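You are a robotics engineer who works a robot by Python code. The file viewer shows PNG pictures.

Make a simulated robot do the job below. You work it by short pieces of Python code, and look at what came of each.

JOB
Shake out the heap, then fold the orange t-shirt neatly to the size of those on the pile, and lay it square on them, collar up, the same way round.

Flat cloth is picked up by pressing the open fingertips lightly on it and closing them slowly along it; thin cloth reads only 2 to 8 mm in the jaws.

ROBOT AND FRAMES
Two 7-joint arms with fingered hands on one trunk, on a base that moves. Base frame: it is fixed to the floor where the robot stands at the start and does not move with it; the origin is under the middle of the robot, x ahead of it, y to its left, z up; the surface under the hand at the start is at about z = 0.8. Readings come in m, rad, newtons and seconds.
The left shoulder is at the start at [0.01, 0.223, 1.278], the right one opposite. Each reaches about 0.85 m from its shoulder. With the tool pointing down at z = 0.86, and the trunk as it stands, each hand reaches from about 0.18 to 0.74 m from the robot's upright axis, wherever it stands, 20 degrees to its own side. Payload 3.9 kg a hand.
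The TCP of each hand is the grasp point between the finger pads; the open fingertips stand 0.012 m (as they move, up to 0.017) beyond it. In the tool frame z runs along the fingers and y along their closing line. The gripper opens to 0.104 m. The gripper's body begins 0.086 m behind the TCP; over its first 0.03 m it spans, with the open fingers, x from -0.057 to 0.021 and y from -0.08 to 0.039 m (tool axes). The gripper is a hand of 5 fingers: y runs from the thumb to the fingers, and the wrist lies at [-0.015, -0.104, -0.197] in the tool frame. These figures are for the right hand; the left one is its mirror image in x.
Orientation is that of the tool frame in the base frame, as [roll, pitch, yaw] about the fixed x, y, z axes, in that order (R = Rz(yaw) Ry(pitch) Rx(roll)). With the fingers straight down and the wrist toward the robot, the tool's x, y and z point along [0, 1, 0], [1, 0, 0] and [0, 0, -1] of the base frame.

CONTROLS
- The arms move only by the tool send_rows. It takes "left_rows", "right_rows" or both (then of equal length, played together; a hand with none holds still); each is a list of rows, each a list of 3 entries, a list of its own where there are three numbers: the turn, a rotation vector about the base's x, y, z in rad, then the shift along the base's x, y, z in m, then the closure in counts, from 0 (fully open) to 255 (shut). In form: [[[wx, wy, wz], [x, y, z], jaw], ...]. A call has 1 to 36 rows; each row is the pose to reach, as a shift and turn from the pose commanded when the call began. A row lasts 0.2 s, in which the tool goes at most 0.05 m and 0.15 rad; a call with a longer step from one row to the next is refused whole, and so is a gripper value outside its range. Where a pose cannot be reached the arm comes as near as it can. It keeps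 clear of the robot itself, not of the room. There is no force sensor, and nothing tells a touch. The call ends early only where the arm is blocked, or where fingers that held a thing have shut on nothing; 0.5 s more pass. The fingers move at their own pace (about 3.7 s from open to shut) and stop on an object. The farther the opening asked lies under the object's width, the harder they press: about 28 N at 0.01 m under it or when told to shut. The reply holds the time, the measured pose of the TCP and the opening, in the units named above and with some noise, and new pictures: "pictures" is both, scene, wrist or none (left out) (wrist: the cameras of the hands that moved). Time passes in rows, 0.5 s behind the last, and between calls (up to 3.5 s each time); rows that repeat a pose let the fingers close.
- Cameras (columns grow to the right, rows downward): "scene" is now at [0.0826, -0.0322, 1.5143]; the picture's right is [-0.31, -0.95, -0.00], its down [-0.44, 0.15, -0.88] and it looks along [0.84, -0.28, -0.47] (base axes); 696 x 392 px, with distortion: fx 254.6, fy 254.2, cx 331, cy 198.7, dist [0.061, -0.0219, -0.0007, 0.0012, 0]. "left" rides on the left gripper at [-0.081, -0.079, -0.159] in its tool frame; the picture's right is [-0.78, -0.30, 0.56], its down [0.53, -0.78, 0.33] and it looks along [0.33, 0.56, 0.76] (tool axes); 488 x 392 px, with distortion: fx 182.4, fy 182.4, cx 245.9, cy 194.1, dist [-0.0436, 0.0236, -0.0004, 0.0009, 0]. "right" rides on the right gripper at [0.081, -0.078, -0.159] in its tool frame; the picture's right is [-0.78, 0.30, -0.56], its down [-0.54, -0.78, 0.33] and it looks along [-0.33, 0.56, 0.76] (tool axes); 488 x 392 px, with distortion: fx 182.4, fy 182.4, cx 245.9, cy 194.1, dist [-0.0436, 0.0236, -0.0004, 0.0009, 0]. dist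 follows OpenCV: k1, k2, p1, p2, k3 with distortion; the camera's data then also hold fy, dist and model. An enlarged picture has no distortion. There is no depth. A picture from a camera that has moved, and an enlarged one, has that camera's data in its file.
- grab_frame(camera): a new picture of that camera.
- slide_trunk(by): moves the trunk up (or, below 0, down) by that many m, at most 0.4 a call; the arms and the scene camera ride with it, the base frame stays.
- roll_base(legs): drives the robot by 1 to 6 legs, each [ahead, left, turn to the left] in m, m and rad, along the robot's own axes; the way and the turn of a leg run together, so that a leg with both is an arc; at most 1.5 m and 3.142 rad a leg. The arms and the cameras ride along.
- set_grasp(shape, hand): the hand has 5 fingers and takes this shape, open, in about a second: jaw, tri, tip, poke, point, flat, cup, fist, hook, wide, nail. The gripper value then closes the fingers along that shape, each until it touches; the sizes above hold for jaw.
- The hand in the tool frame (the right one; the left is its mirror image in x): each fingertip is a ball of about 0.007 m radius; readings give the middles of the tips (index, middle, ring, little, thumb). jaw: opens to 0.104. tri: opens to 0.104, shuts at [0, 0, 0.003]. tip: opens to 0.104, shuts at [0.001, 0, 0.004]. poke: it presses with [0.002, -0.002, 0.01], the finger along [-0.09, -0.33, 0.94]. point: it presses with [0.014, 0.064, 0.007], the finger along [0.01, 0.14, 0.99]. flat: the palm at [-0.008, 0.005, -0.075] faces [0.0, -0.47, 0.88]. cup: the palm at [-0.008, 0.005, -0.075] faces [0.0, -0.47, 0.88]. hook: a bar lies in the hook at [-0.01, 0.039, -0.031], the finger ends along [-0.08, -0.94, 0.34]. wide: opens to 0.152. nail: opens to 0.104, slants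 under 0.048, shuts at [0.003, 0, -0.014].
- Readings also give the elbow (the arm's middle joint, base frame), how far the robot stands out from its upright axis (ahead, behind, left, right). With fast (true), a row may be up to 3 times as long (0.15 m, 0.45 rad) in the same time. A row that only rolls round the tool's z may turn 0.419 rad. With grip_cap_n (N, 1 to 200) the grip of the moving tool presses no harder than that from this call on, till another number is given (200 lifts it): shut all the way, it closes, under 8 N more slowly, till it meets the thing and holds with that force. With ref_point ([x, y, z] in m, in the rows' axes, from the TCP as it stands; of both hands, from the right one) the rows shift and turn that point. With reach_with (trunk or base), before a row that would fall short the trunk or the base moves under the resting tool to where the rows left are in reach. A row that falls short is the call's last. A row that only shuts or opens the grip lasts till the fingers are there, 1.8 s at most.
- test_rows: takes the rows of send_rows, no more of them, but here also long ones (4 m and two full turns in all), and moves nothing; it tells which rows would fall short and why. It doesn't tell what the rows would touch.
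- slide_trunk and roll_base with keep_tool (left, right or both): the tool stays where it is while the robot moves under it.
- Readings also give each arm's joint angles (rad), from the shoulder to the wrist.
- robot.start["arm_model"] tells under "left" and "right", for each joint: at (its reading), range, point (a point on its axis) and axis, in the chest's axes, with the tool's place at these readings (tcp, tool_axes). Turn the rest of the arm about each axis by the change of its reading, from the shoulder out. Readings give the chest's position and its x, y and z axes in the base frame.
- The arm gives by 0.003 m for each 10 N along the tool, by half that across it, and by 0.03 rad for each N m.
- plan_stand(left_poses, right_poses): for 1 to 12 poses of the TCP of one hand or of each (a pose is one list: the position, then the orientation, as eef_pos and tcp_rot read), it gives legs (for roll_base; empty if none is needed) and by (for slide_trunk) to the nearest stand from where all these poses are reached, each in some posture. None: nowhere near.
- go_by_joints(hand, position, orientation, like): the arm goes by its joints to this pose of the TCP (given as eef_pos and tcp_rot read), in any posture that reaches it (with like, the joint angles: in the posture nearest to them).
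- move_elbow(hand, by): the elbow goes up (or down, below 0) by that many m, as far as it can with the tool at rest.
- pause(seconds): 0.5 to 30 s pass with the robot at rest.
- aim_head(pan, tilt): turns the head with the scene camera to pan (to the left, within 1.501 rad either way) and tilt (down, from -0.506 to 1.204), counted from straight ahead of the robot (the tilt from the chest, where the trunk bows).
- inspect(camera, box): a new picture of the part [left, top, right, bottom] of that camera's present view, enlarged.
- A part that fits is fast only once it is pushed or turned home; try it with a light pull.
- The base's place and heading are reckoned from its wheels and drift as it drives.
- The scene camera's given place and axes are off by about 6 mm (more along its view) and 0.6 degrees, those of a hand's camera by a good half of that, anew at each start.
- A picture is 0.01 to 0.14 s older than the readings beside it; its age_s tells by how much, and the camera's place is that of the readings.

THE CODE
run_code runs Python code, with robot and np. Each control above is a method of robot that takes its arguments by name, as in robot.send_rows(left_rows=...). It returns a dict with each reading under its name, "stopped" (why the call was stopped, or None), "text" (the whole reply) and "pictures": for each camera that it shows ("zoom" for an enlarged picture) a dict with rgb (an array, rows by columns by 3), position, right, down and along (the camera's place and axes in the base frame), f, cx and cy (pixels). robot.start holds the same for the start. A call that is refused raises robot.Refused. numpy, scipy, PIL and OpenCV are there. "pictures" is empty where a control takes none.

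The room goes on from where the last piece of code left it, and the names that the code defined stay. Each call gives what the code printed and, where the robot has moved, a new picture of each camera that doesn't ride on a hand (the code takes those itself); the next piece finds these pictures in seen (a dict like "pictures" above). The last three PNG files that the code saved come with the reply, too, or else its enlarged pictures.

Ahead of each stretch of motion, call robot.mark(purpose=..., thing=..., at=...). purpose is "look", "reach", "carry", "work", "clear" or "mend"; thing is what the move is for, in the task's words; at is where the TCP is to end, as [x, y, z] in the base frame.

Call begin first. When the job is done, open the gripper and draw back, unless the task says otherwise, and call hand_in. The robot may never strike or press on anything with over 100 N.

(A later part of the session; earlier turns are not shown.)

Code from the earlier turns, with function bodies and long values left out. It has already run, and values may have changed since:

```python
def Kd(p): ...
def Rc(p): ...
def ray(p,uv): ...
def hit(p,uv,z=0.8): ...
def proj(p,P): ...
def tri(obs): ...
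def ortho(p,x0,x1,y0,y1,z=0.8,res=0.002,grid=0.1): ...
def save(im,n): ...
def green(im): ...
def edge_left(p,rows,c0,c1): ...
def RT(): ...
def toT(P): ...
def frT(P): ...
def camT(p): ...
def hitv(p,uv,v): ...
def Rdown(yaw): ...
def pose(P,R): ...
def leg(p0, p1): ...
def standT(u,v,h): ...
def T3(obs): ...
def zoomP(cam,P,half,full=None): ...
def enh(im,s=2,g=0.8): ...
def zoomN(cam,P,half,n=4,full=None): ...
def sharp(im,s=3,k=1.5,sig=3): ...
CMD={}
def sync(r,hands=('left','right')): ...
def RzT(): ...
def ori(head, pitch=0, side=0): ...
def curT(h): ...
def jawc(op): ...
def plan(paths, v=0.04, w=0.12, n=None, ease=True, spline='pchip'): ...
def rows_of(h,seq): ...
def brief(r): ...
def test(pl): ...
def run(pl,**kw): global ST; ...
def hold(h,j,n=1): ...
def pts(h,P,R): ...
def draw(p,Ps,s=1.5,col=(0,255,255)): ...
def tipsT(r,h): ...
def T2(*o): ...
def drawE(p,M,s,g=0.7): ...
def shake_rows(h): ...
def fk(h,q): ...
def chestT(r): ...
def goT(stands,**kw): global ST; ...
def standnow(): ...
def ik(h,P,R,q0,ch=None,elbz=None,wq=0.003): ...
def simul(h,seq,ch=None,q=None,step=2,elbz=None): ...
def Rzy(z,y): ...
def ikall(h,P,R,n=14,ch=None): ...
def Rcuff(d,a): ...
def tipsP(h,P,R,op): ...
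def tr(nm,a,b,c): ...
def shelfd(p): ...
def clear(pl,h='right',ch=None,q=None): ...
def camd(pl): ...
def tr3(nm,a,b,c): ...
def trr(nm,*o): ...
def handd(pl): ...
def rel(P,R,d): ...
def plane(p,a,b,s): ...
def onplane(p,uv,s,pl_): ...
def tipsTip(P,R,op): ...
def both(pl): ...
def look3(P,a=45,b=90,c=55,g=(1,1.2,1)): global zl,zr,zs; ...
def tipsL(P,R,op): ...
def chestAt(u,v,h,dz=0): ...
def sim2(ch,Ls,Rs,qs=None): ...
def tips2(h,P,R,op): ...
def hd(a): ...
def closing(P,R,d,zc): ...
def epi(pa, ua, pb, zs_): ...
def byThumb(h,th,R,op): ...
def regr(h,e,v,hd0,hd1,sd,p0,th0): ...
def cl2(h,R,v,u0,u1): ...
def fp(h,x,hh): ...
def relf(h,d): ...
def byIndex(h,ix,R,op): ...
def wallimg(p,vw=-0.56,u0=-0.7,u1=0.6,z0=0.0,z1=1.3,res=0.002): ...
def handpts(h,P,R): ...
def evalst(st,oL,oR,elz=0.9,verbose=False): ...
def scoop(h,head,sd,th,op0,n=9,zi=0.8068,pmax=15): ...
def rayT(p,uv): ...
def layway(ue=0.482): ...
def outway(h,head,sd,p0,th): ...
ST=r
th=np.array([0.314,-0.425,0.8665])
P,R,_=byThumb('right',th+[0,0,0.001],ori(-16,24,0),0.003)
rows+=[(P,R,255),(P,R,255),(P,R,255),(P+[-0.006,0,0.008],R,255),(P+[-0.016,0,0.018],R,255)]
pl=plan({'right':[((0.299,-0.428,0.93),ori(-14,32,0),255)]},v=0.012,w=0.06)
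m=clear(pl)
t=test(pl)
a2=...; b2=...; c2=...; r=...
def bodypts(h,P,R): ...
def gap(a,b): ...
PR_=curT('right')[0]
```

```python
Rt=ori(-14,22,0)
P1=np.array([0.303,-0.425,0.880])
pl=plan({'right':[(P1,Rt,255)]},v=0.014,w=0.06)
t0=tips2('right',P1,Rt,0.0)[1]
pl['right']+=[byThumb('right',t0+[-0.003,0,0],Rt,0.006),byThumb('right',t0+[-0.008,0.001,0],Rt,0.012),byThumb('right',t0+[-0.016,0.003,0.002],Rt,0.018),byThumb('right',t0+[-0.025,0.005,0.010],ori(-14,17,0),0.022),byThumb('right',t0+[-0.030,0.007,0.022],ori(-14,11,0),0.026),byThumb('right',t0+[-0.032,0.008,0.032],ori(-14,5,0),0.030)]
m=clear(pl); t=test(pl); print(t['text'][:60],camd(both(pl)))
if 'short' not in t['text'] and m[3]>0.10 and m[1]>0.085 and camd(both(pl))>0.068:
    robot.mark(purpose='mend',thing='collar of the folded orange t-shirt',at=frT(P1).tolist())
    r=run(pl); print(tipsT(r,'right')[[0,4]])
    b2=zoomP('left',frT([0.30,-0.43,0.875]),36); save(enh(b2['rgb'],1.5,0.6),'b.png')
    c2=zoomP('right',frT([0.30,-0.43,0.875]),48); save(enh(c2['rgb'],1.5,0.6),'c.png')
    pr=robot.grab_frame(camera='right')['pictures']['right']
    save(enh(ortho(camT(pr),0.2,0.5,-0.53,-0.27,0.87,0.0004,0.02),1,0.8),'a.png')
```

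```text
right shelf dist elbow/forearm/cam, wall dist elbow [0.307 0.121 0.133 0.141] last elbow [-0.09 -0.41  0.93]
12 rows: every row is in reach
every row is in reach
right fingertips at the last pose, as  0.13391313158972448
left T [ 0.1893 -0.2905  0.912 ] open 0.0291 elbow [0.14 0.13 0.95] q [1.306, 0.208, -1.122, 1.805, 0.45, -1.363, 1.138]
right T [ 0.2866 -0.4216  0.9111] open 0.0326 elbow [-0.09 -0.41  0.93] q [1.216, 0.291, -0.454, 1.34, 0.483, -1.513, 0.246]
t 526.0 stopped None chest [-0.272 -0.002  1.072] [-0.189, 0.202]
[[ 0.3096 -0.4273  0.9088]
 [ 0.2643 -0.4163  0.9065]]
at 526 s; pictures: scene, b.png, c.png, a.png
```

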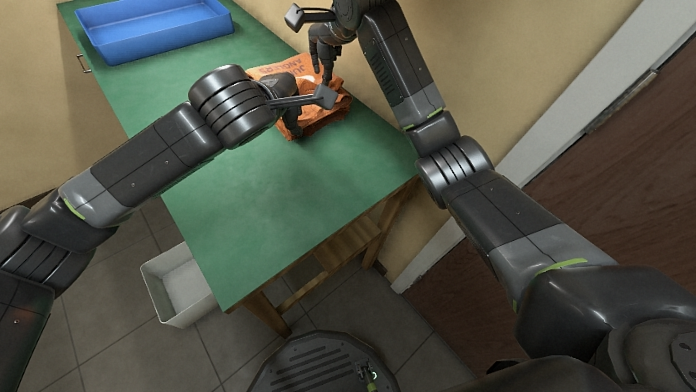

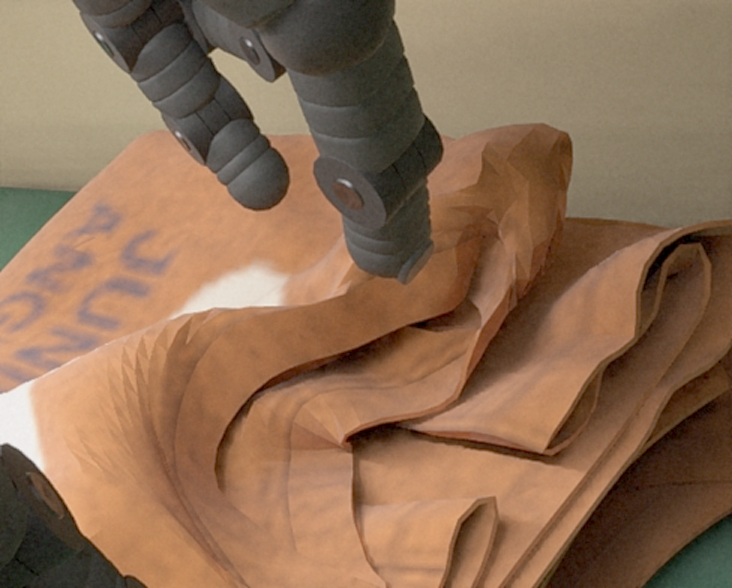

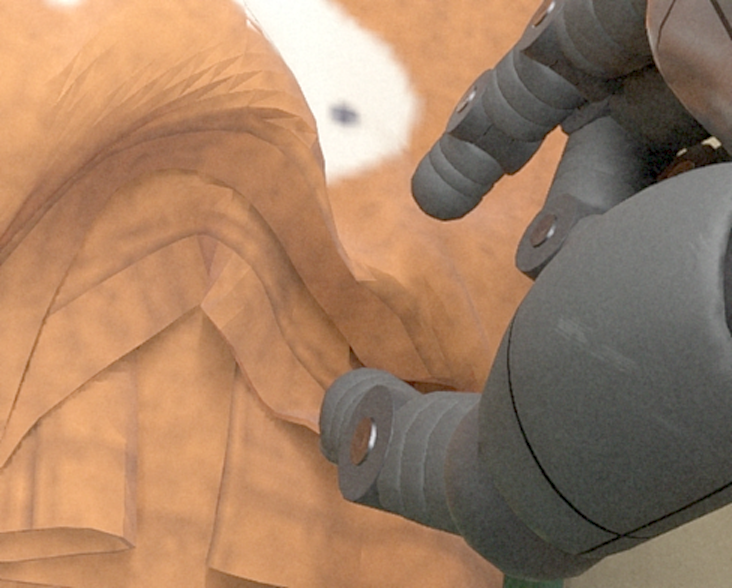

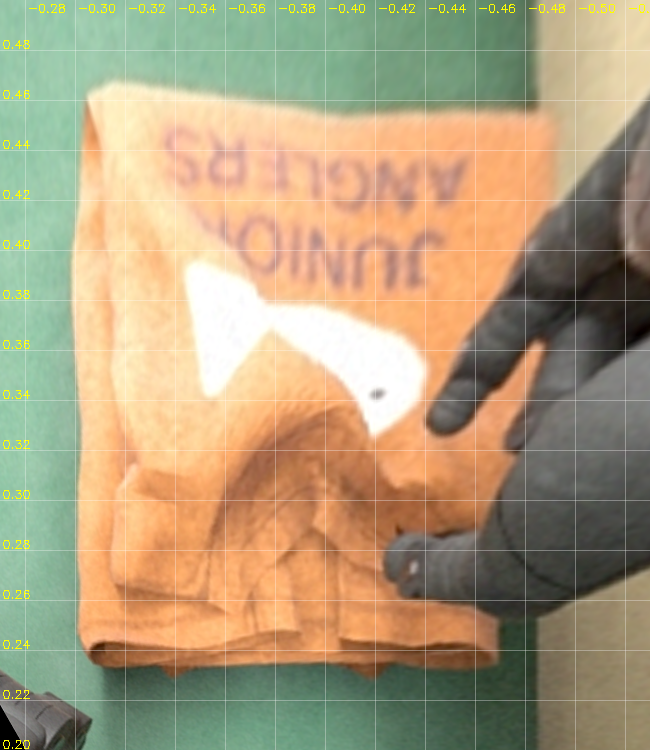

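```python
a3=zoomP('scene',frT([0.29,-0.445,0.875]),13); save(enh(a3['rgb'],1,0.6),'a.png')
b3=zoomP('left',frT([0.29,-0.445,0.872]),20); save(enh(b3['rgb'],1.5,0.6),'b.png')
c3=zoomP('right',frT([0.28,-0.34,0.868]),50); save(enh(c3['rgb'],1.5,0.8),'c.png')
for zz_ in (0.862,0.87,0.878):
    print(zz_,[ (n,toT(hit(b2,np.array(uv)/1.5,zz_))[0].round(3).tolist()) for n,uv in (('T',(418,325)),('b',(481,331)),('f',(462,305)),('s',(490,235)))])
print('back kink',T2((b2,(343,446),1.5),(c2,(201,305),1.5)),'ridge',T2((b2,(212,310),1.5),(c2,(318,140),1.5)))
```

```text
0.862 [('T', [0.298, -0.438, 0.862]), ('b', [0.28, -0.439, 0.862]), ('f', [0.291, -0.446, 0.862]), ('s', [0.3, -0.471, 0.862])]
0.87 [('T', [0.288, -0.43, 0.87]), ('b', [0.27, -0.431, 0.87]), ('f', [0.281, -0.438, 0.87]), ('s', [0.29, -0.462, 0.87])]
0.878 [('T', [0.278, -0.422, 0.878]), ('b', [0.261, -0.423, 0.878]), ('f', [0.271, -0.43, 0.878]), ('s', [0.28, -0.453, 0.878])]
back kink (array([ 0.2944, -0.4005,  0.8584]), array([0.0004, 0.0004])) ridge (array([ 0.32  , -0.4044,  0.8925]), array([0.0002, 0.0002]))
at 526 s; pictures: a.png, b.png, c.png
```

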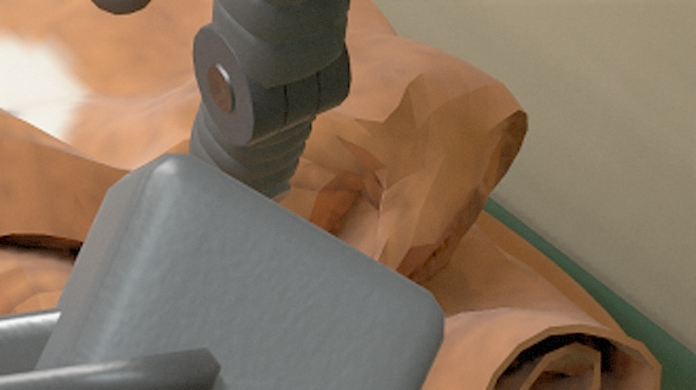

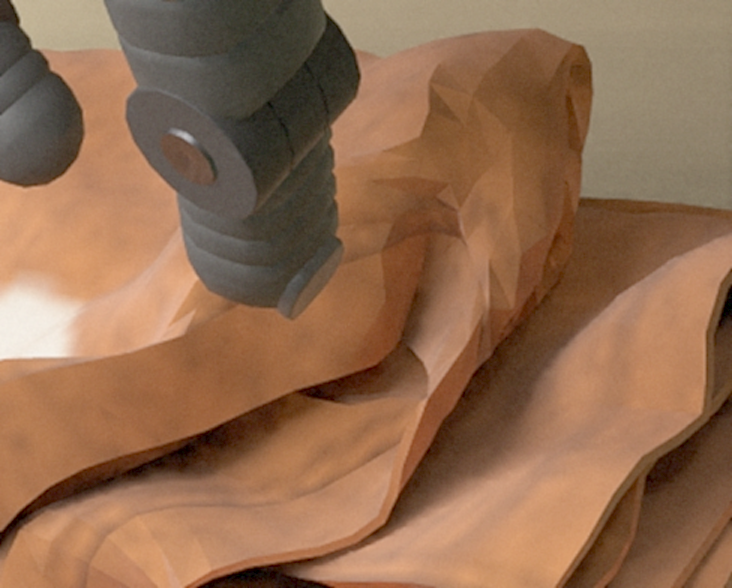

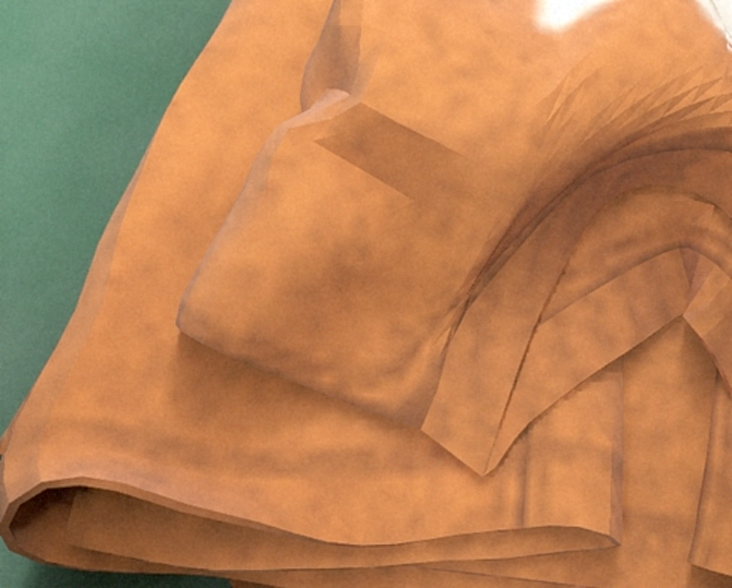

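```python
RLs=ori(-45,20,-12); RRs_=ori(-6,5,0)
Lw=[byThumb('left',(0.245,-0.322,0.902),ori(-42,19,-12),0.022),byThumb('left',(0.292,-0.346,0.888),RLs,0.018),byThumb('left',(0.292,-0.346,0.8635),RLs,0.018),byThumb('left',(0.283,-0.325,0.8635),RLs,0.018),byThumb('left',(0.281,-0.323,0.880),RLs,0.018),byThumb('left',(0.262,-0.305,0.902),RLs,0.018)]
Rw=[byThumb('right',(0.275,-0.445,0.908),ori(-10,5,0),0.022),byThumb('right',(0.286,-0.466,0.900),RRs_,0.012),byThumb('right',(0.286,-0.466,0.8695),RRs_,0.012),byThumb('right',(0.277,-0.471,0.868),RRs_,0.012),byThumb('right',(0.276,-0.470,0.886),RRs_,0.012),byThumb('right',(0.268,-0.458,0.912),RRs_,0.012)]
p1=plan({'left':Lw[:4],'right':Rw[:4]},v=0.014,w=0.08)
m=clear(p1); t=test(p1); print(t['text'][:60],camd(p1),min(gap(a,b)[0] for a,b in zip(p1['left'],p1['right'])),min(handpts('right',P,R)[:,1].min() for P,R,_ in p1['right']),len(p1['left']))
if 'short' not in t['text'] and m[3]>0.10 and m[1]>0.085 and camd(p1)>0.068:
    robot.mark(purpose='work',thing='smooth the shoulders of the folded orange t-shirt',at=frT(Rw[3][0]).tolist())
    r=run(p1); print(tipsT(r,'left')[[0,4]],tipsT(r,'right')[[0,4]])
    a3=zoomP('scene',frT([0.35,-0.39,0.865]),42); save(enh(a3['rgb'],1,0.8),'a.png')
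    b3=zoomP('left',frT([0.30,-0.41,0.87]),70); save(enh(b3['rgb'],1.5,0.7),'b.png')
    pr=robot.grab_frame(camera='right')['pictures']['right']
    save(enh(ortho(camT(pr),0.2,0.5,-0.53,-0.27,0.868,0.0004,0.02),1,0.8),'c.png')
```

```text
right shelf dist elbow/forearm/cam, wall dist elbow [0.289 0.121 0.134 0.127] last elbow [-0.1  -0.42  0.93]
15 rows: every row is in reach
every row is in reach
left fingertips at the last pose, as n 0.09376560584324015 0.066 -0.5336363612164557 15
left T [ 0.293  -0.3347  0.871 ] open 0.0178 elbow [0.14 0.11 0.95] q [1.332, 0.155, -1.124, 1.299, 0.649, -0.878, 0.744]
right T [ 0.2899 -0.4736  0.8703] open 0.0126 elbow [-0.1  -0.42  0.93] q [1.192, 0.349, -0.401, 1.164, 0.632, -1.346, -0.038]
t 529.4 stopped None chest [-0.272 -0.002  1.073] [-0.189, 0.202]
[[ 0.3049 -0.3477  0.8733]
 [ 0.2809 -0.3237  0.8622]] [[ 0.2997 -0.4729  0.868 ]
 [ 0.281  -0.471   0.8669]]
at 530 s; pictures: scene, a.png, b.png, c.png
```

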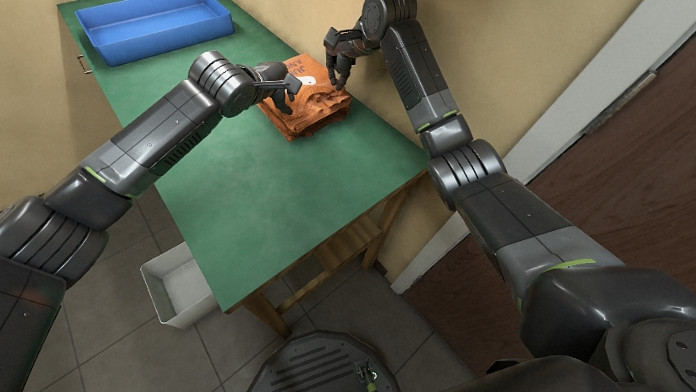

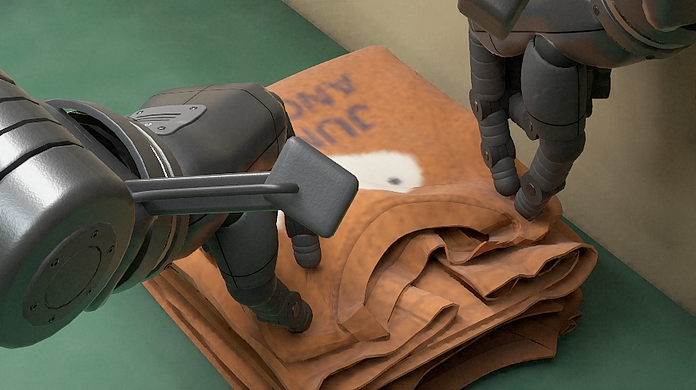

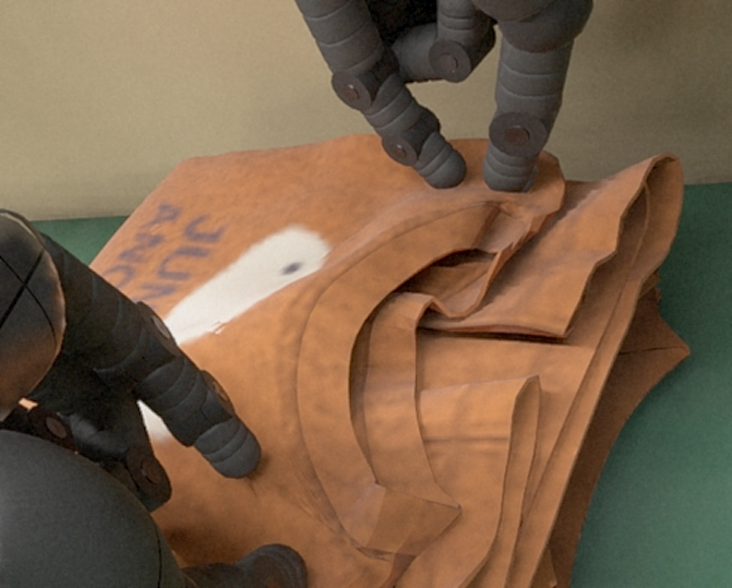

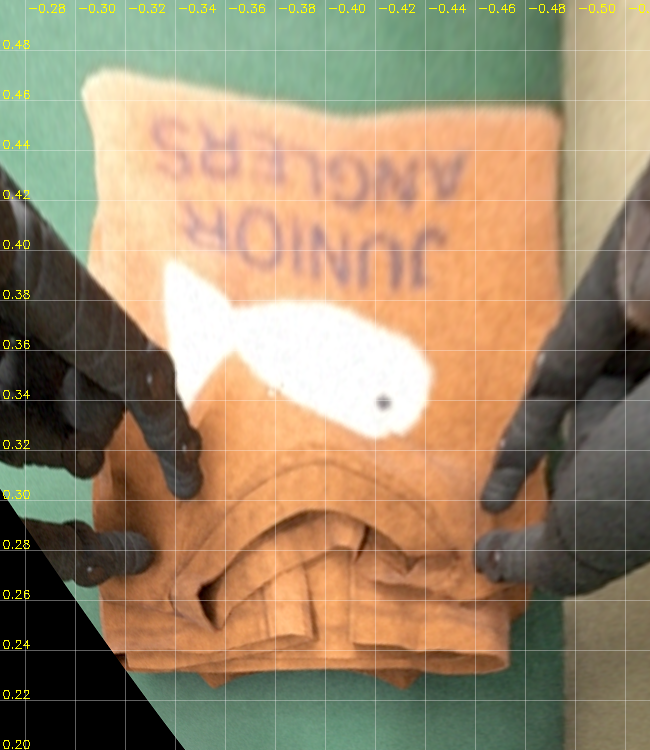

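```python
Lw2=[byThumb('left',(0.281,-0.323,0.882),RLs,0.018),byThumb('left',(0.235,-0.285,0.915),ori(-42,19,-12),0.018)]
Rw2=[byThumb('right',(0.277,-0.470,0.886),RRs_,0.012),byThumb('right',(0.262,-0.452,0.918),ori(-8,6,0),0.012)]
p2=plan({'left':Lw2,'right':Rw2},v=0.018,w=0.08)
m=clear(p2); t=test(p2); print(t['text'][:60],camd(p2))
if 'short' not in t['text'] and m[3]>0.10 and m[1]>0.085 and camd(p2)>0.068:
    robot.mark(purpose='clear',thing='folded orange t-shirt on the pile',at=frT(Rw2[-1][0]).tolist())
    r=run(p2)
    b3=zoomP('left',frT([0.30,-0.42,0.865]),58); save(enh(b3['rgb'],1.5,0.7),'a.png')
    c3=zoomP('right',frT([0.29,-0.41,0.865]),72); save(enh(c3['rgb'],1.5,0.8),'b.png')
    pr=robot.grab_frame(camera='right')['pictures']['right']
    save(enh(ortho(camT(pr),0.2,0.5,-0.53,-0.27,0.868,0.0004,0.02),1,0.8),'c.png')
```

```text
right shelf dist elbow/forearm/cam, wall dist elbow [0.299 0.114 0.143 0.123] last elbow [-0.1  -0.43  0.94]
7 rows: every row is in reach
every row is in reach
left fingertips at the last pose, as n 0.1172585106294468
left T [ 0.2461 -0.2944  0.922 ] open 0.0177 elbow [0.15 0.14 0.96] q [1.363, 0.257, -1.094, 1.627, 0.62, -1.145, 0.916]
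right T [ 0.2746 -0.4547  0.9204] open 0.0146 elbow [-0.1  -0.43  0.94] q [1.218, 0.361, -0.394, 1.319, 0.609, -1.482, 0.073]
t 531.8 stopped None chest [-0.272 -0.002  1.072] [-0.189, 0.202]
at 532 s; pictures: scene, a.png, b.png, c.png
```

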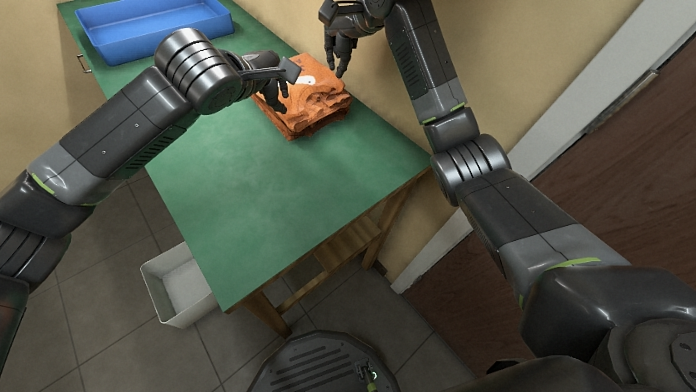

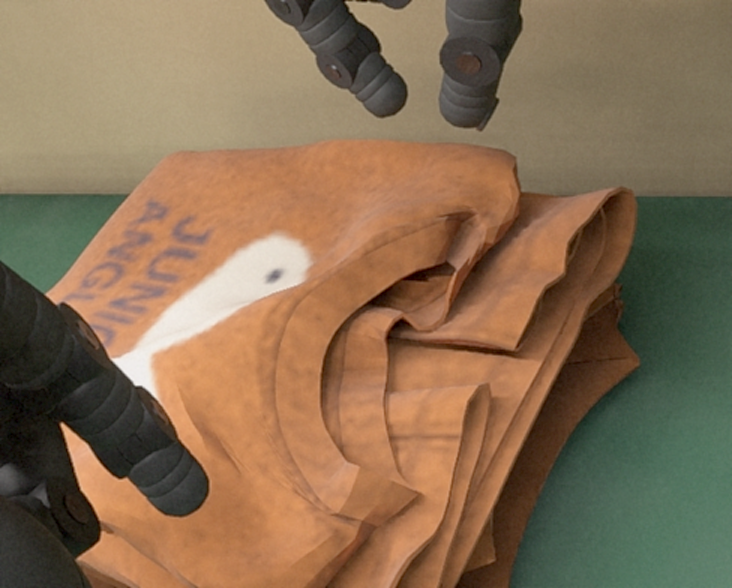

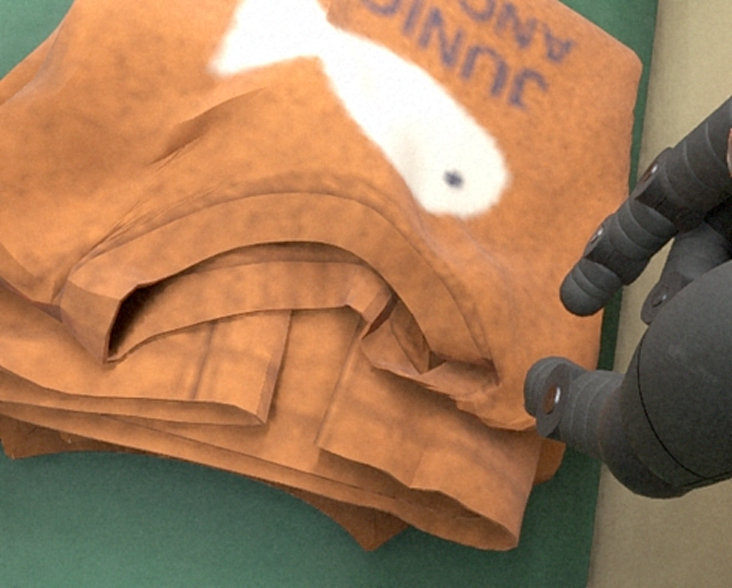

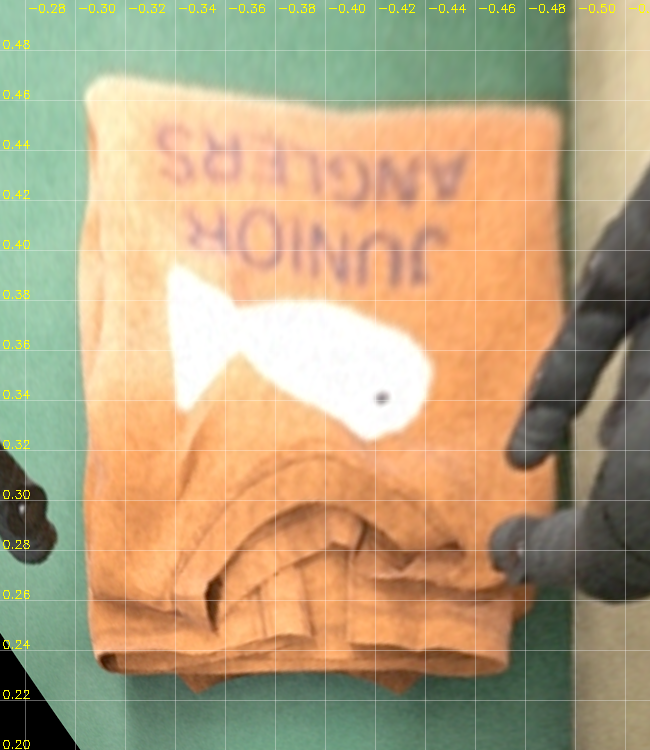

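```python
for nm,pb,pc in (('s',(472,213),(492,365)),('b',(457,268),(422,371)),('f',(446,258),(432,352)),('back pleat',(402,318),(390,288)),('back low',(432,331),(372,364)),('HPS L',(420,494),(108,362)),('L kink',(358,467),(122,298)),('eye',(274,275),(454,178)),('R flap corner',(516,350),(318,446)),('L flap corner',(489,386),(265,423)),('hem R top',(618,188),(516,530)),('R shoulder',(514,156),(540,425)),('far R',(170,154),(640,58)),('waist',(152,352),(322,58)),('pile tip R',(638,363),(371,549))):
    print(nm,T2((b3,pb,1.5),(c3,pc,1.5)))
```

```text
s (array([ 0.2761, -0.4517,  0.8742]), array([0.0033, 0.0033]))
b (array([ 0.2706, -0.4312,  0.8695]), array([0.0009, 0.0009]))
f (array([ 0.2749, -0.4318,  0.8728]), array([0.0019, 0.0019]))
back pleat (array([ 0.2949, -0.4194,  0.8552]), array([0.0046, 0.0046]))
back low (array([ 0.2766, -0.4196,  0.8521]), array([0.0021, 0.0021]))
HPS L (array([ 0.2509, -0.3561,  0.854 ]), array([0.0003, 0.0003]))
L kink (array([ 0.2631, -0.3519,  0.868 ]), array([0.0003, 0.0003]))
eye (array([ 0.341 , -0.4227,  0.869 ]), array([0.0005, 0.0005]))
R flap corner (array([ 0.2462, -0.4129,  0.8544]), array([0.0004, 0.0004]))
L flap corner (array([ 0.2477, -0.397 ,  0.8552]), array([0.0003, 0.0003]))
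hem R top (array([ 0.2362, -0.4744,  0.8656]), array([0.0013, 0.0013]))
R shoulder (array([ 0.2603, -0.4636,  0.888 ]), array([0.0011, 0.0011]))
far R (array([ 0.4419, -0.486 ,  0.8791]), array([0.0009, 0.0009]))
waist (array([ 0.3484, -0.3667,  0.8851]), array([0.0016, 0.0016]))
pile tip R (array([ 0.2313, -0.452 ,  0.8087]), array([0.0005, 0.0005]))
at 532 s; pictures: none, as the robot has not moved
```

```python
RLs=ori(-45,22,-12); RRs_=ori(-6,12,0)
Lw=[byThumb('left',(0.300,-0.325,0.892),RLs,0.018),byThumb('left',(0.302,-0.326,0.8625),RLs,0.018),byThumb('left',(0.280,-0.322,0.8615),RLs,0.018),byThumb('left',(0.279,-0.321,0.882),RLs,0.018),byThumb('left',(0.235,-0.285,0.915),ori(-42,19,-12),0.018)]
Rw=[byThumb('right',(0.276,-0.444,0.892),RRs_,0.026),byThumb('right',(0.277,-0.444,0.8655),RRs_,0.026),byThumb('right',(0.246,-0.451,0.864),ori(-6,18,0),0.026),byThumb('right',(0.243,-0.451,0.884),ori(-6,16,0),0.026),byThumb('right',(0.245,-0.45,0.915),ori(-8,8,0),0.026)]
p1=plan({'left':Lw,'right':Rw},v=0.014,w=0.08)
m=clear(p1); t=test(p1); print(t['text'][:60],camd(p1),min(gap(a,b)[0] for a,b in zip(p1['left'],p1['right'])),min(handpts('right',P,R)[:,1].min() for P,R,_ in p1['right']),len(p1['left']))
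if 'short' not in t['text'] and m[3]>0.10 and m[1]>0.085 and camd(p1)>0.068:
    robot.mark(purpose='work',thing='smooth the collar of the folded orange t-shirt',at=frT(Rw[2][0]).tolist())
    r=run(p1)
    b3=zoomP('left',frT([0.30,-0.42,0.865]),58); save(enh(b3['rgb'],1.5,0.7),'a.png')
    c3=zoomP('right',frT([0.29,-0.41,0.865]),72); save(enh(c3['rgb'],1.5,0.8),'b.png')
    pr=robot.grab_frame(camera='right')['pictures']['right']
    save(enh(ortho(camT(pr),0.2,0.5,-0.53,-0.27,0.868,0.0004,0.02),1,0.8),'c.png')
```

```text
right shelf dist elbow/forearm/cam, wall dist elbow [0.306 0.115 0.144 0.117] last elbow [-0.11 -0.43  0.92]
18 rows: every row is in reach
every row is in reach
left fingertips at the last pose, as n 0.08460171369470758 0.085 -0.5145919103043892 18
left T [ 0.2456 -0.2946  0.9224] open 0.0177 elbow [0.15 0.14 0.96] q [1.353, 0.251, -1.086, 1.628, 0.604, -1.152, 0.918]
right T [ 0.2646 -0.4532  0.9197] open 0.0291 elbow [-0.11 -0.43  0.92] q [1.168, 0.389, -0.379, 1.407, 0.613, -1.471, 0.096]
t 535.9 stopped None chest [-0.273 -0.002  1.073] [-0.189, 0.202]
at 536 s; pictures: scene, a.png, b.png, c.png
```

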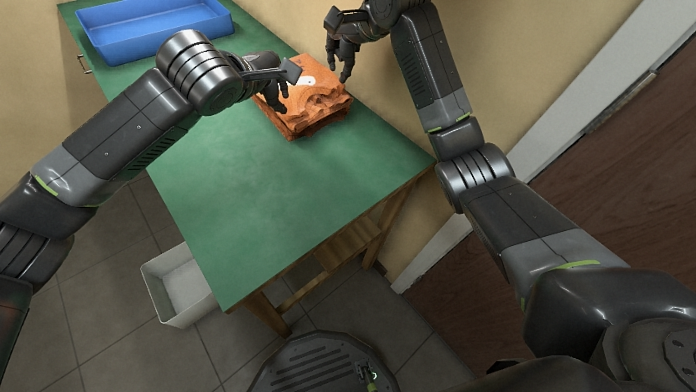

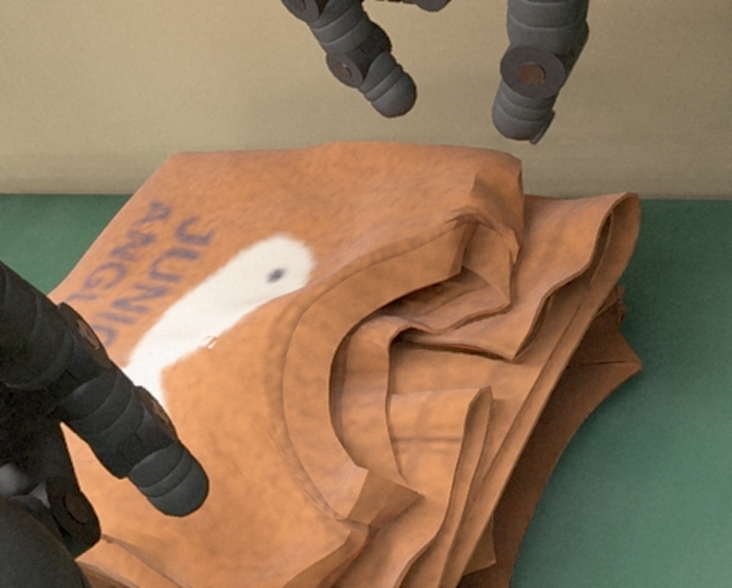

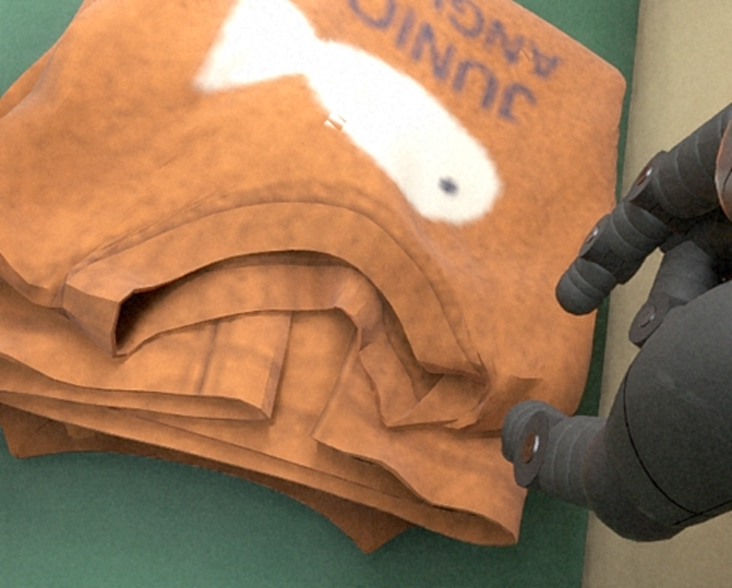

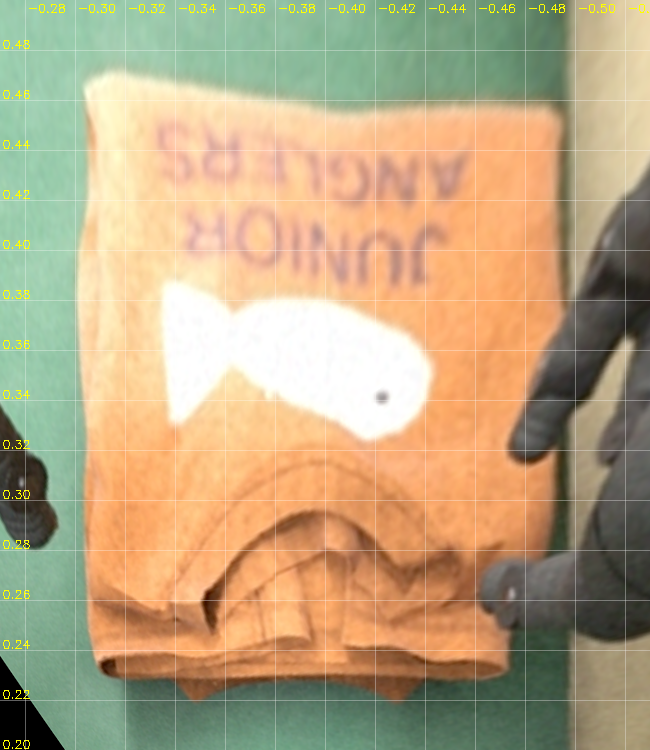

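```python
pl=plan({'left':[((0.13,-0.12,0.95),ori(-35,15,-10),jawc(0.07))],'right':[((0.215,-0.41,0.955),ori(-12,14,0),jawc(0.07))]},v=0.025,w=0.08)
m=clear(pl); t=test(pl); print(t['text'][:60],camd(pl),len(pl['left']))
if 'short' not in t['text'] and m[3]>0.10 and m[1]>0.085 and camd(pl)>0.068:
    robot.mark(purpose='clear',thing='folded orange t-shirt on the pile',at=frT([0.215,-0.41,0.955]).tolist())
    r=run(pl)
    a3=zoomP('scene',frT([0.35,-0.39,0.84]),42); save(enh(a3['rgb'],1,0.85),'a.png')
    b3=zoomP('left',frT([0.35,-0.39,0.84]),55); save(enh(b3['rgb'],1.5,0.8),'b.png')
    c3=zoomP('right',frT([0.33,-0.39,0.85]),85); save(enh(c3['rgb'],1.5,0.9),'c.png')
```

```text
right shelf dist elbow/forearm/cam, wall dist elbow [0.324 0.099 0.111 0.115] last elbow [-0.14 -0.43  0.9 ]
10 rows: every row is in reach
every row is in reach
left fingertips at the last pose, as n 0.1377686710525958 10
left T [ 0.1298 -0.1211  0.9496] open 0.0742 elbow [0.15 0.25 0.97] q [1.319, 0.574, -0.981, 2.398, 0.707, -1.682, 1.253]
right T [ 0.2152 -0.4106  0.9546] open 0.069 elbow [-0.14 -0.43  0.9 ] q [1.066, 0.426, -0.351, 1.792, 0.532, -1.611, 0.311]
t 538.9 stopped None chest [-0.273 -0.001  1.071] [-0.189, 0.202]
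at 539 s; pictures: scene, a.png, b.png, c.png
```

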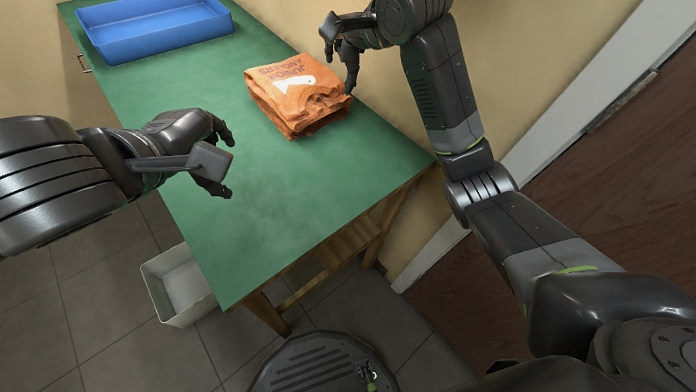

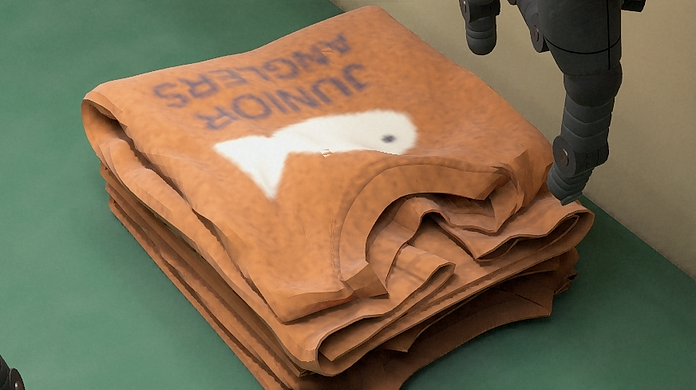

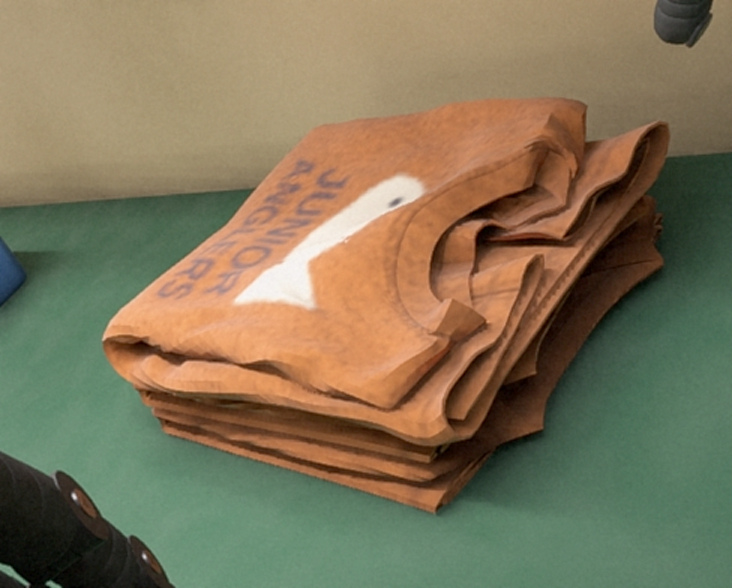

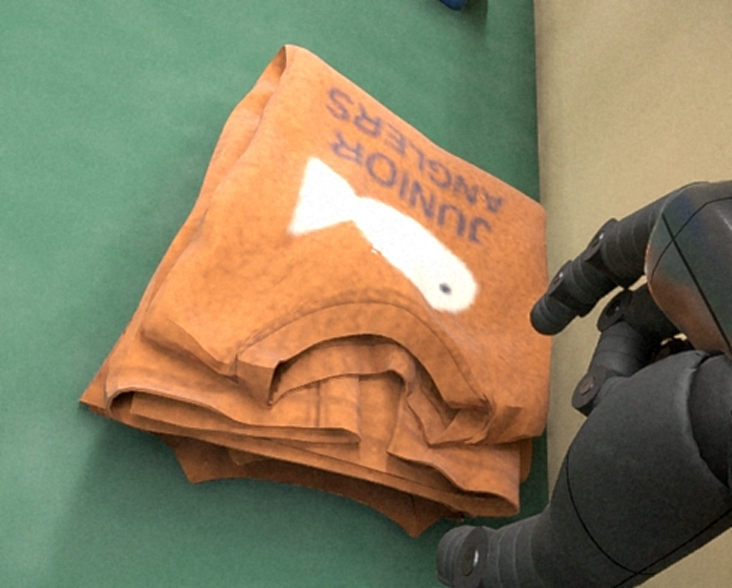

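```python
for nm,pb,pc in (('eye',(394,203),(445,288)),('waist',(308,266),(354,220)),('tail near',(313,308),(290,233)),('tail far',(235,302),(311,157)),('far L top',(108,328),(287,46)),('far R top',(318,126),(545,208)),('R shoulder',(583,104),(543,432)),('L shoulder',(391,408),(141,328)),('hem L',(447,436),(106,410)),('hem R',(667,124),(517,505)),('HPS L',(485,322),(271,405)),('tuck peak',(551,114),(493,407)),('pile near L bottom',(437,512),(80,402)),('pile tip L low',(543,428),(192,483)),('pile tip R low',(663,263),(413,537))):
    P,e=T2((b3,pb,1.5),(c3,pc,1.5)); print(nm,P.round(3),e.max().round(4))
print('pile far L bottom',toT(hit(b3,(163/1.5,431/1.5),0.802)))
```

```text
eye [ 0.337 -0.42   0.873] 0.0013
waist [ 0.346 -0.364  0.88 ] 0.0015
tail near [ 0.324 -0.339  0.877] 0.0017
tail far [ 0.374 -0.336  0.881] 0.0018
far L top [ 0.443 -0.305  0.885] 0.0034
far R top [ 0.436 -0.483  0.883] 0.0012
R shoulder [ 0.27  -0.481  0.877] 0.0002
L shoulder [ 0.264 -0.304  0.858] 0.0001
hem L [ 0.237 -0.304  0.846] 0.0023
hem R [ 0.231 -0.473  0.867] 0.0021
HPS L [ 0.249 -0.356  0.859] 0.0005
tuck peak [ 0.255 -0.435  0.9  ] 0.0014
pile near L bottom [ 0.255 -0.295  0.805] 0.0006
pile tip L low [ 0.23  -0.345  0.813] 0.0
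pile tip R low [ 0.227 -0.446  0.817] 0.0003
pile far L bottom [[ 0.4759 -0.3094  0.802 ]]
at 539 s; pictures: none, as the robot has not moved
```

```python
robot.mark(purpose='reach',thing='pat the folded orange t-shirt flat',at=frT([0.385,-0.385,0.83]).tolist())
r=robot.set_grasp(shape='flat',hand='right'); ST=r; CMD['right'][2]=0.
F=np.array(r['right_fingertips']); print(F)
n_=np.array([0,-0.47,0.88]); n_/=np.linalg.norm(n_); palm=np.array([-0.008,0.005,-0.075]); f_=np.array([0,0.88,0.47])
print('below palm plane',((F-palm)@n_+0.007).round(4),'ahead',((F-palm)@f_).round(3))
a3=zoomP('left',frT([0.22,-0.41,1.0]),70); save(enh(a3['rgb'],1.5,0.6),'a.png')
pr=robot.grab_frame(camera='right')['pictures']['right']; save(enh(pr['rgb'],1.5,0.8),'b.png')
```

```text
[[ 0.0107  0.0926 -0.0197]
 [-0.0107  0.1026 -0.0163]
 [-0.0317  0.0928 -0.0195]
 [-0.0549  0.066  -0.0266]
 [ 0.0487  0.0507 -0.045 ]]
below palm plane [0.0145 0.0128 0.0146 0.021  0.0119] ahead [0.103 0.113 0.103 0.076 0.054]
at 540 s; pictures: scene, a.png, b.png
```

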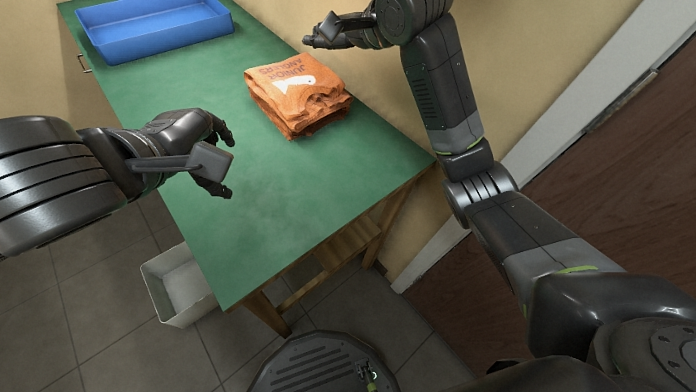

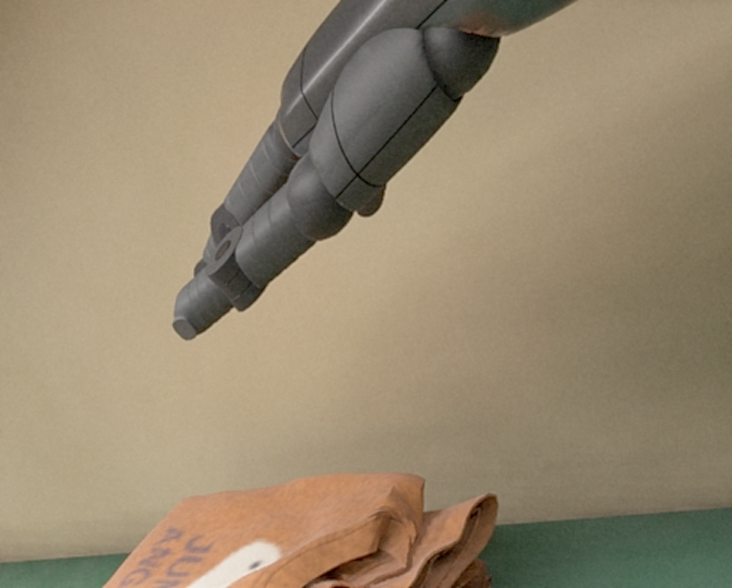

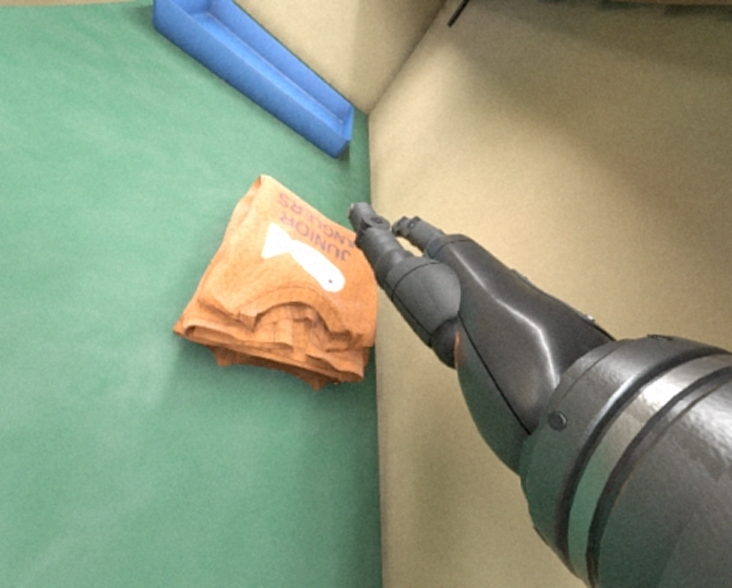

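```python
Rp=ori(-8,32,-4)
def byPalm(p,R=None):
    R=R or Rp; return (np.array(p)-R.apply(palm),R,0.)
down=[byPalm((0.33,-0.382,0.935)),byPalm((0.345,-0.378,0.905)),byPalm((0.345,-0.378,0.865))]
pl=plan({'right':down},v=0.022,w=0.1)
P,R,_=pl['right'][-1]; print((P+R.apply(F)).round(3),pts('right',P,R))
m=clear(pl); t=test(pl); print(t['text'][:60],camd(both(pl)),len(pl['right']))
q=simul('right',pl['right'],step=4)
```

```text
[[ 0.45  -0.378  0.864]
 [ 0.457 -0.401  0.867]
 [ 0.443 -0.42   0.866]
 [ 0.413 -0.438  0.859]
 [ 0.409 -0.332  0.86 ]] {'wrist': array([ 0.1896, -0.3546,  0.9109]), 'cam': array([ 0.2469, -0.2686,  0.8863])}
right shelf dist elbow/forearm/cam, wall dist elbow [0.35  0.104 0.112 0.119] last elbow [-0.11 -0.35  0.85]
13 rows: every row is in reach
every row is in reach
right fingertips at the last pose, as  0.24659082240936897 13
[ 0.228 -0.408  0.953] err 0.0000 elb [-0.13 -0.43  0.9 ] [ 1.07  0.41 -0.36  1.76  0.51 -1.57  0.3 ]
[ 0.312 -0.395  0.918] err 0.0000 elb [-0.11 -0.4   0.89] [ 1.05  0.3  -0.45  1.54  0.35 -1.21  0.27]
[ 0.37  -0.383  0.863] err 0.0000 elb [-0.1  -0.37  0.87] [ 1.    0.21 -0.5   1.32  0.2  -0.83  0.28]
[ 0.381 -0.38   0.798] err 0.0000 elb [-0.11 -0.35  0.85] [ 0.94  0.16 -0.51  1.17  0.14 -0.66  0.3 ]
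at 540 s; pictures: scene
```

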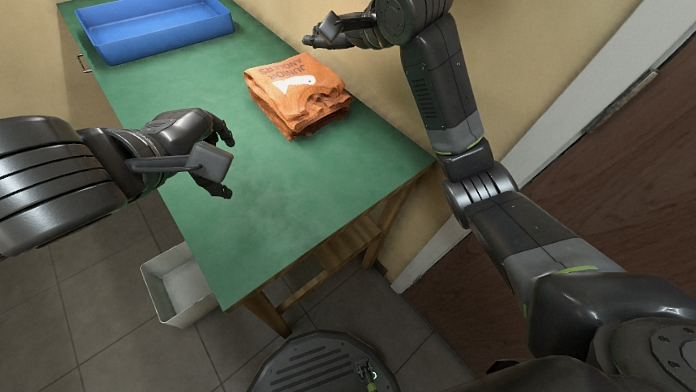

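```python
Rp=ori(-8,27,-4)
down=[byPalm((0.33,-0.382,0.94)),byPalm((0.345,-0.378,0.912)),byPalm((0.345,-0.378,0.874))]
pl=plan({'right':down},v=0.022,w=0.1)
P,R,_=pl['right'][-1]; print((P+R.apply(F)).round(3),pts('right',P,R))
q=np.array(ST['right_joint angles'])
for P,R,_ in pl['right']: q,e,el=ik('right',P,R,q)
c_,Rc__=chestT(ST); Ps=np.array([c_+Rc__@p for p in fk('right',q)[2]]); print(Ps.round(3))
A,B=Ps[4],Ps[5]; zf=(A+(B-A)*(0-A[0])/(B[0]-A[0]))[2]; print('forearm z at table end',zf)
m=clear(pl); t=test(pl); print(t['text'][:60])
if 'short' not in t['text'] and m[3]>0.10 and m[1]>0.085 and zf>0.872:
    robot.mark(purpose='work',thing='pat the folded orange t-shirt flat',at=frT(down[-1][0]).tolist())
    r=run(pl)
    a3=zoomP('scene',frT([0.35,-0.39,0.84]),42); save(enh(a3['rgb'],1,0.85),'a.png')
    b4=zoomP('left',frT([0.35,-0.39,0.84]),55); save(enh(b4['rgb'],1.5,0.8),'b.png')
```

```text
[[ 0.45  -0.378  0.863]
 [ 0.456 -0.401  0.866]
 [ 0.443 -0.42   0.866]
 [ 0.412 -0.438  0.862]
 [ 0.408 -0.332  0.865]] {'wrist': array([ 0.1941, -0.3553,  0.9334]), 'cam': array([ 0.2492, -0.269 ,  0.905 ])}
[[-0.293 -0.157  1.066]
 [-0.319 -0.221  1.067]
 [-0.258 -0.264  1.002]
 [-0.101 -0.358  0.863]
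 [-0.003 -0.364  0.874]
 [ 0.194 -0.355  0.933]
 [ 0.242 -0.365  0.909]]
forearm z at table end 0.875159548285192
right shelf dist elbow/forearm/cam, wall dist elbow [0.347 0.103 0.111 0.119] last elbow [-0.1  -0.36  0.86]
13 rows: every row is in reach
every row is in reach
right fingertips at the last pose, as 
left T [ 0.1302 -0.1204  0.9495] open 0.0742 elbow [0.15 0.25 0.97] q [1.316, 0.576, -0.981, 2.398, 0.705, -1.679, 1.251]
right T [ 0.3746 -0.3808  0.8048] open 0.0 elbow [-0.1  -0.37  0.87] q [1.014, 0.213, -0.607, 1.182, 0.229, -0.773, 0.332]
t 543.8 stopped None chest [-0.273 -0.001  1.072] [-0.189, 0.202]
at 544 s; pictures: scene, a.png, b.png
```

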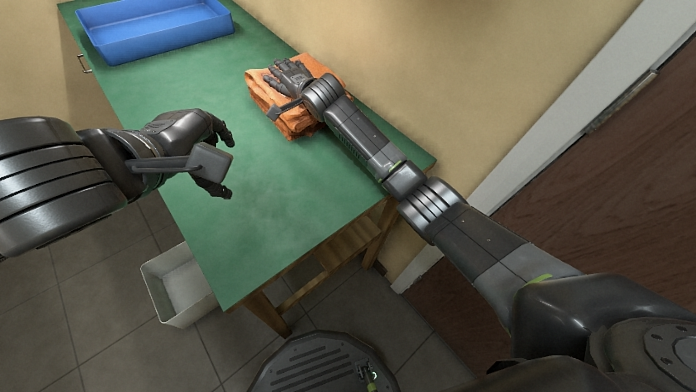

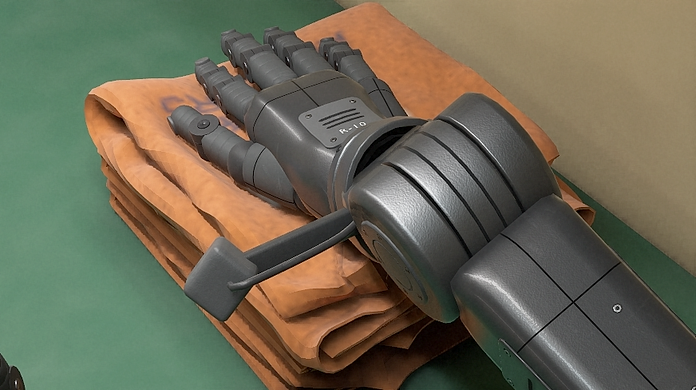

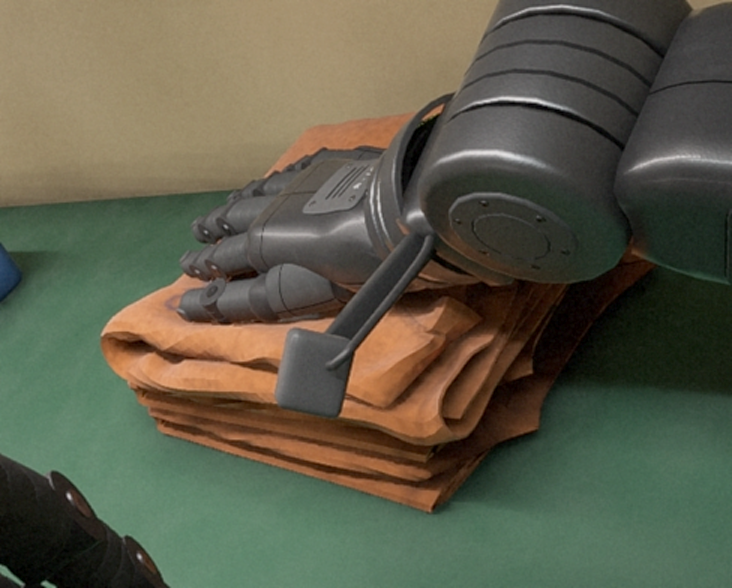

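```python
up=[byPalm((0.345,-0.378,0.915)),byPalm((0.30,-0.378,0.965),ori(-9,24,-2)),byPalm((0.225,-0.385,1.0),ori(-10,20,0))]
pl=plan({'right':up},v=0.025,w=0.1)
m=clear(pl); t=test(pl); print(t['text'][:60],camd(both(pl)))
if 'short' not in t['text'] and m[3]>0.10 and m[1]>0.085:
    robot.mark(purpose='clear',thing='folded orange t-shirt on the pile',at=frT(up[-1][0]).tolist())
    r=run(pl)
    a3=zoomP('scene',frT([0.35,-0.39,0.84]),42); save(enh(a3['rgb'],1,0.85),'a.png')
    b4=zoomP('left',frT([0.35,-0.39,0.84]),55); save(enh(b4['rgb'],1.5,0.8),'b.png')
    c4=zoomP('right',frT([0.33,-0.39,0.85]),90); save(enh(c4['rgb'],1.5,0.9),'c.png')
```

```text
right shelf dist elbow/forearm/cam, wall dist elbow [0.348 0.143 0.142 0.119] last elbow [-0.14 -0.43  0.89]
10 rows: every row is in reach
every row is in reach
right fingertips at the last pose, as  0.23213463513757257
left T [ 0.1301 -0.1206  0.9496] open 0.0742 elbow [0.15 0.25 0.97] q [1.314, 0.578, -0.983, 2.396, 0.703, -1.677, 1.251]
right T [ 0.2467 -0.3821  0.9277] open 0.0 elbow [-0.15 -0.43  0.89] q [1.012, 0.44, -0.478, 1.791, 0.475, -1.386, 0.391]
t 546.6 stopped None chest [-0.273 -0.001  1.073] [-0.189, 0.202]
at 547 s; pictures: scene, a.png, b.png, c.png
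```

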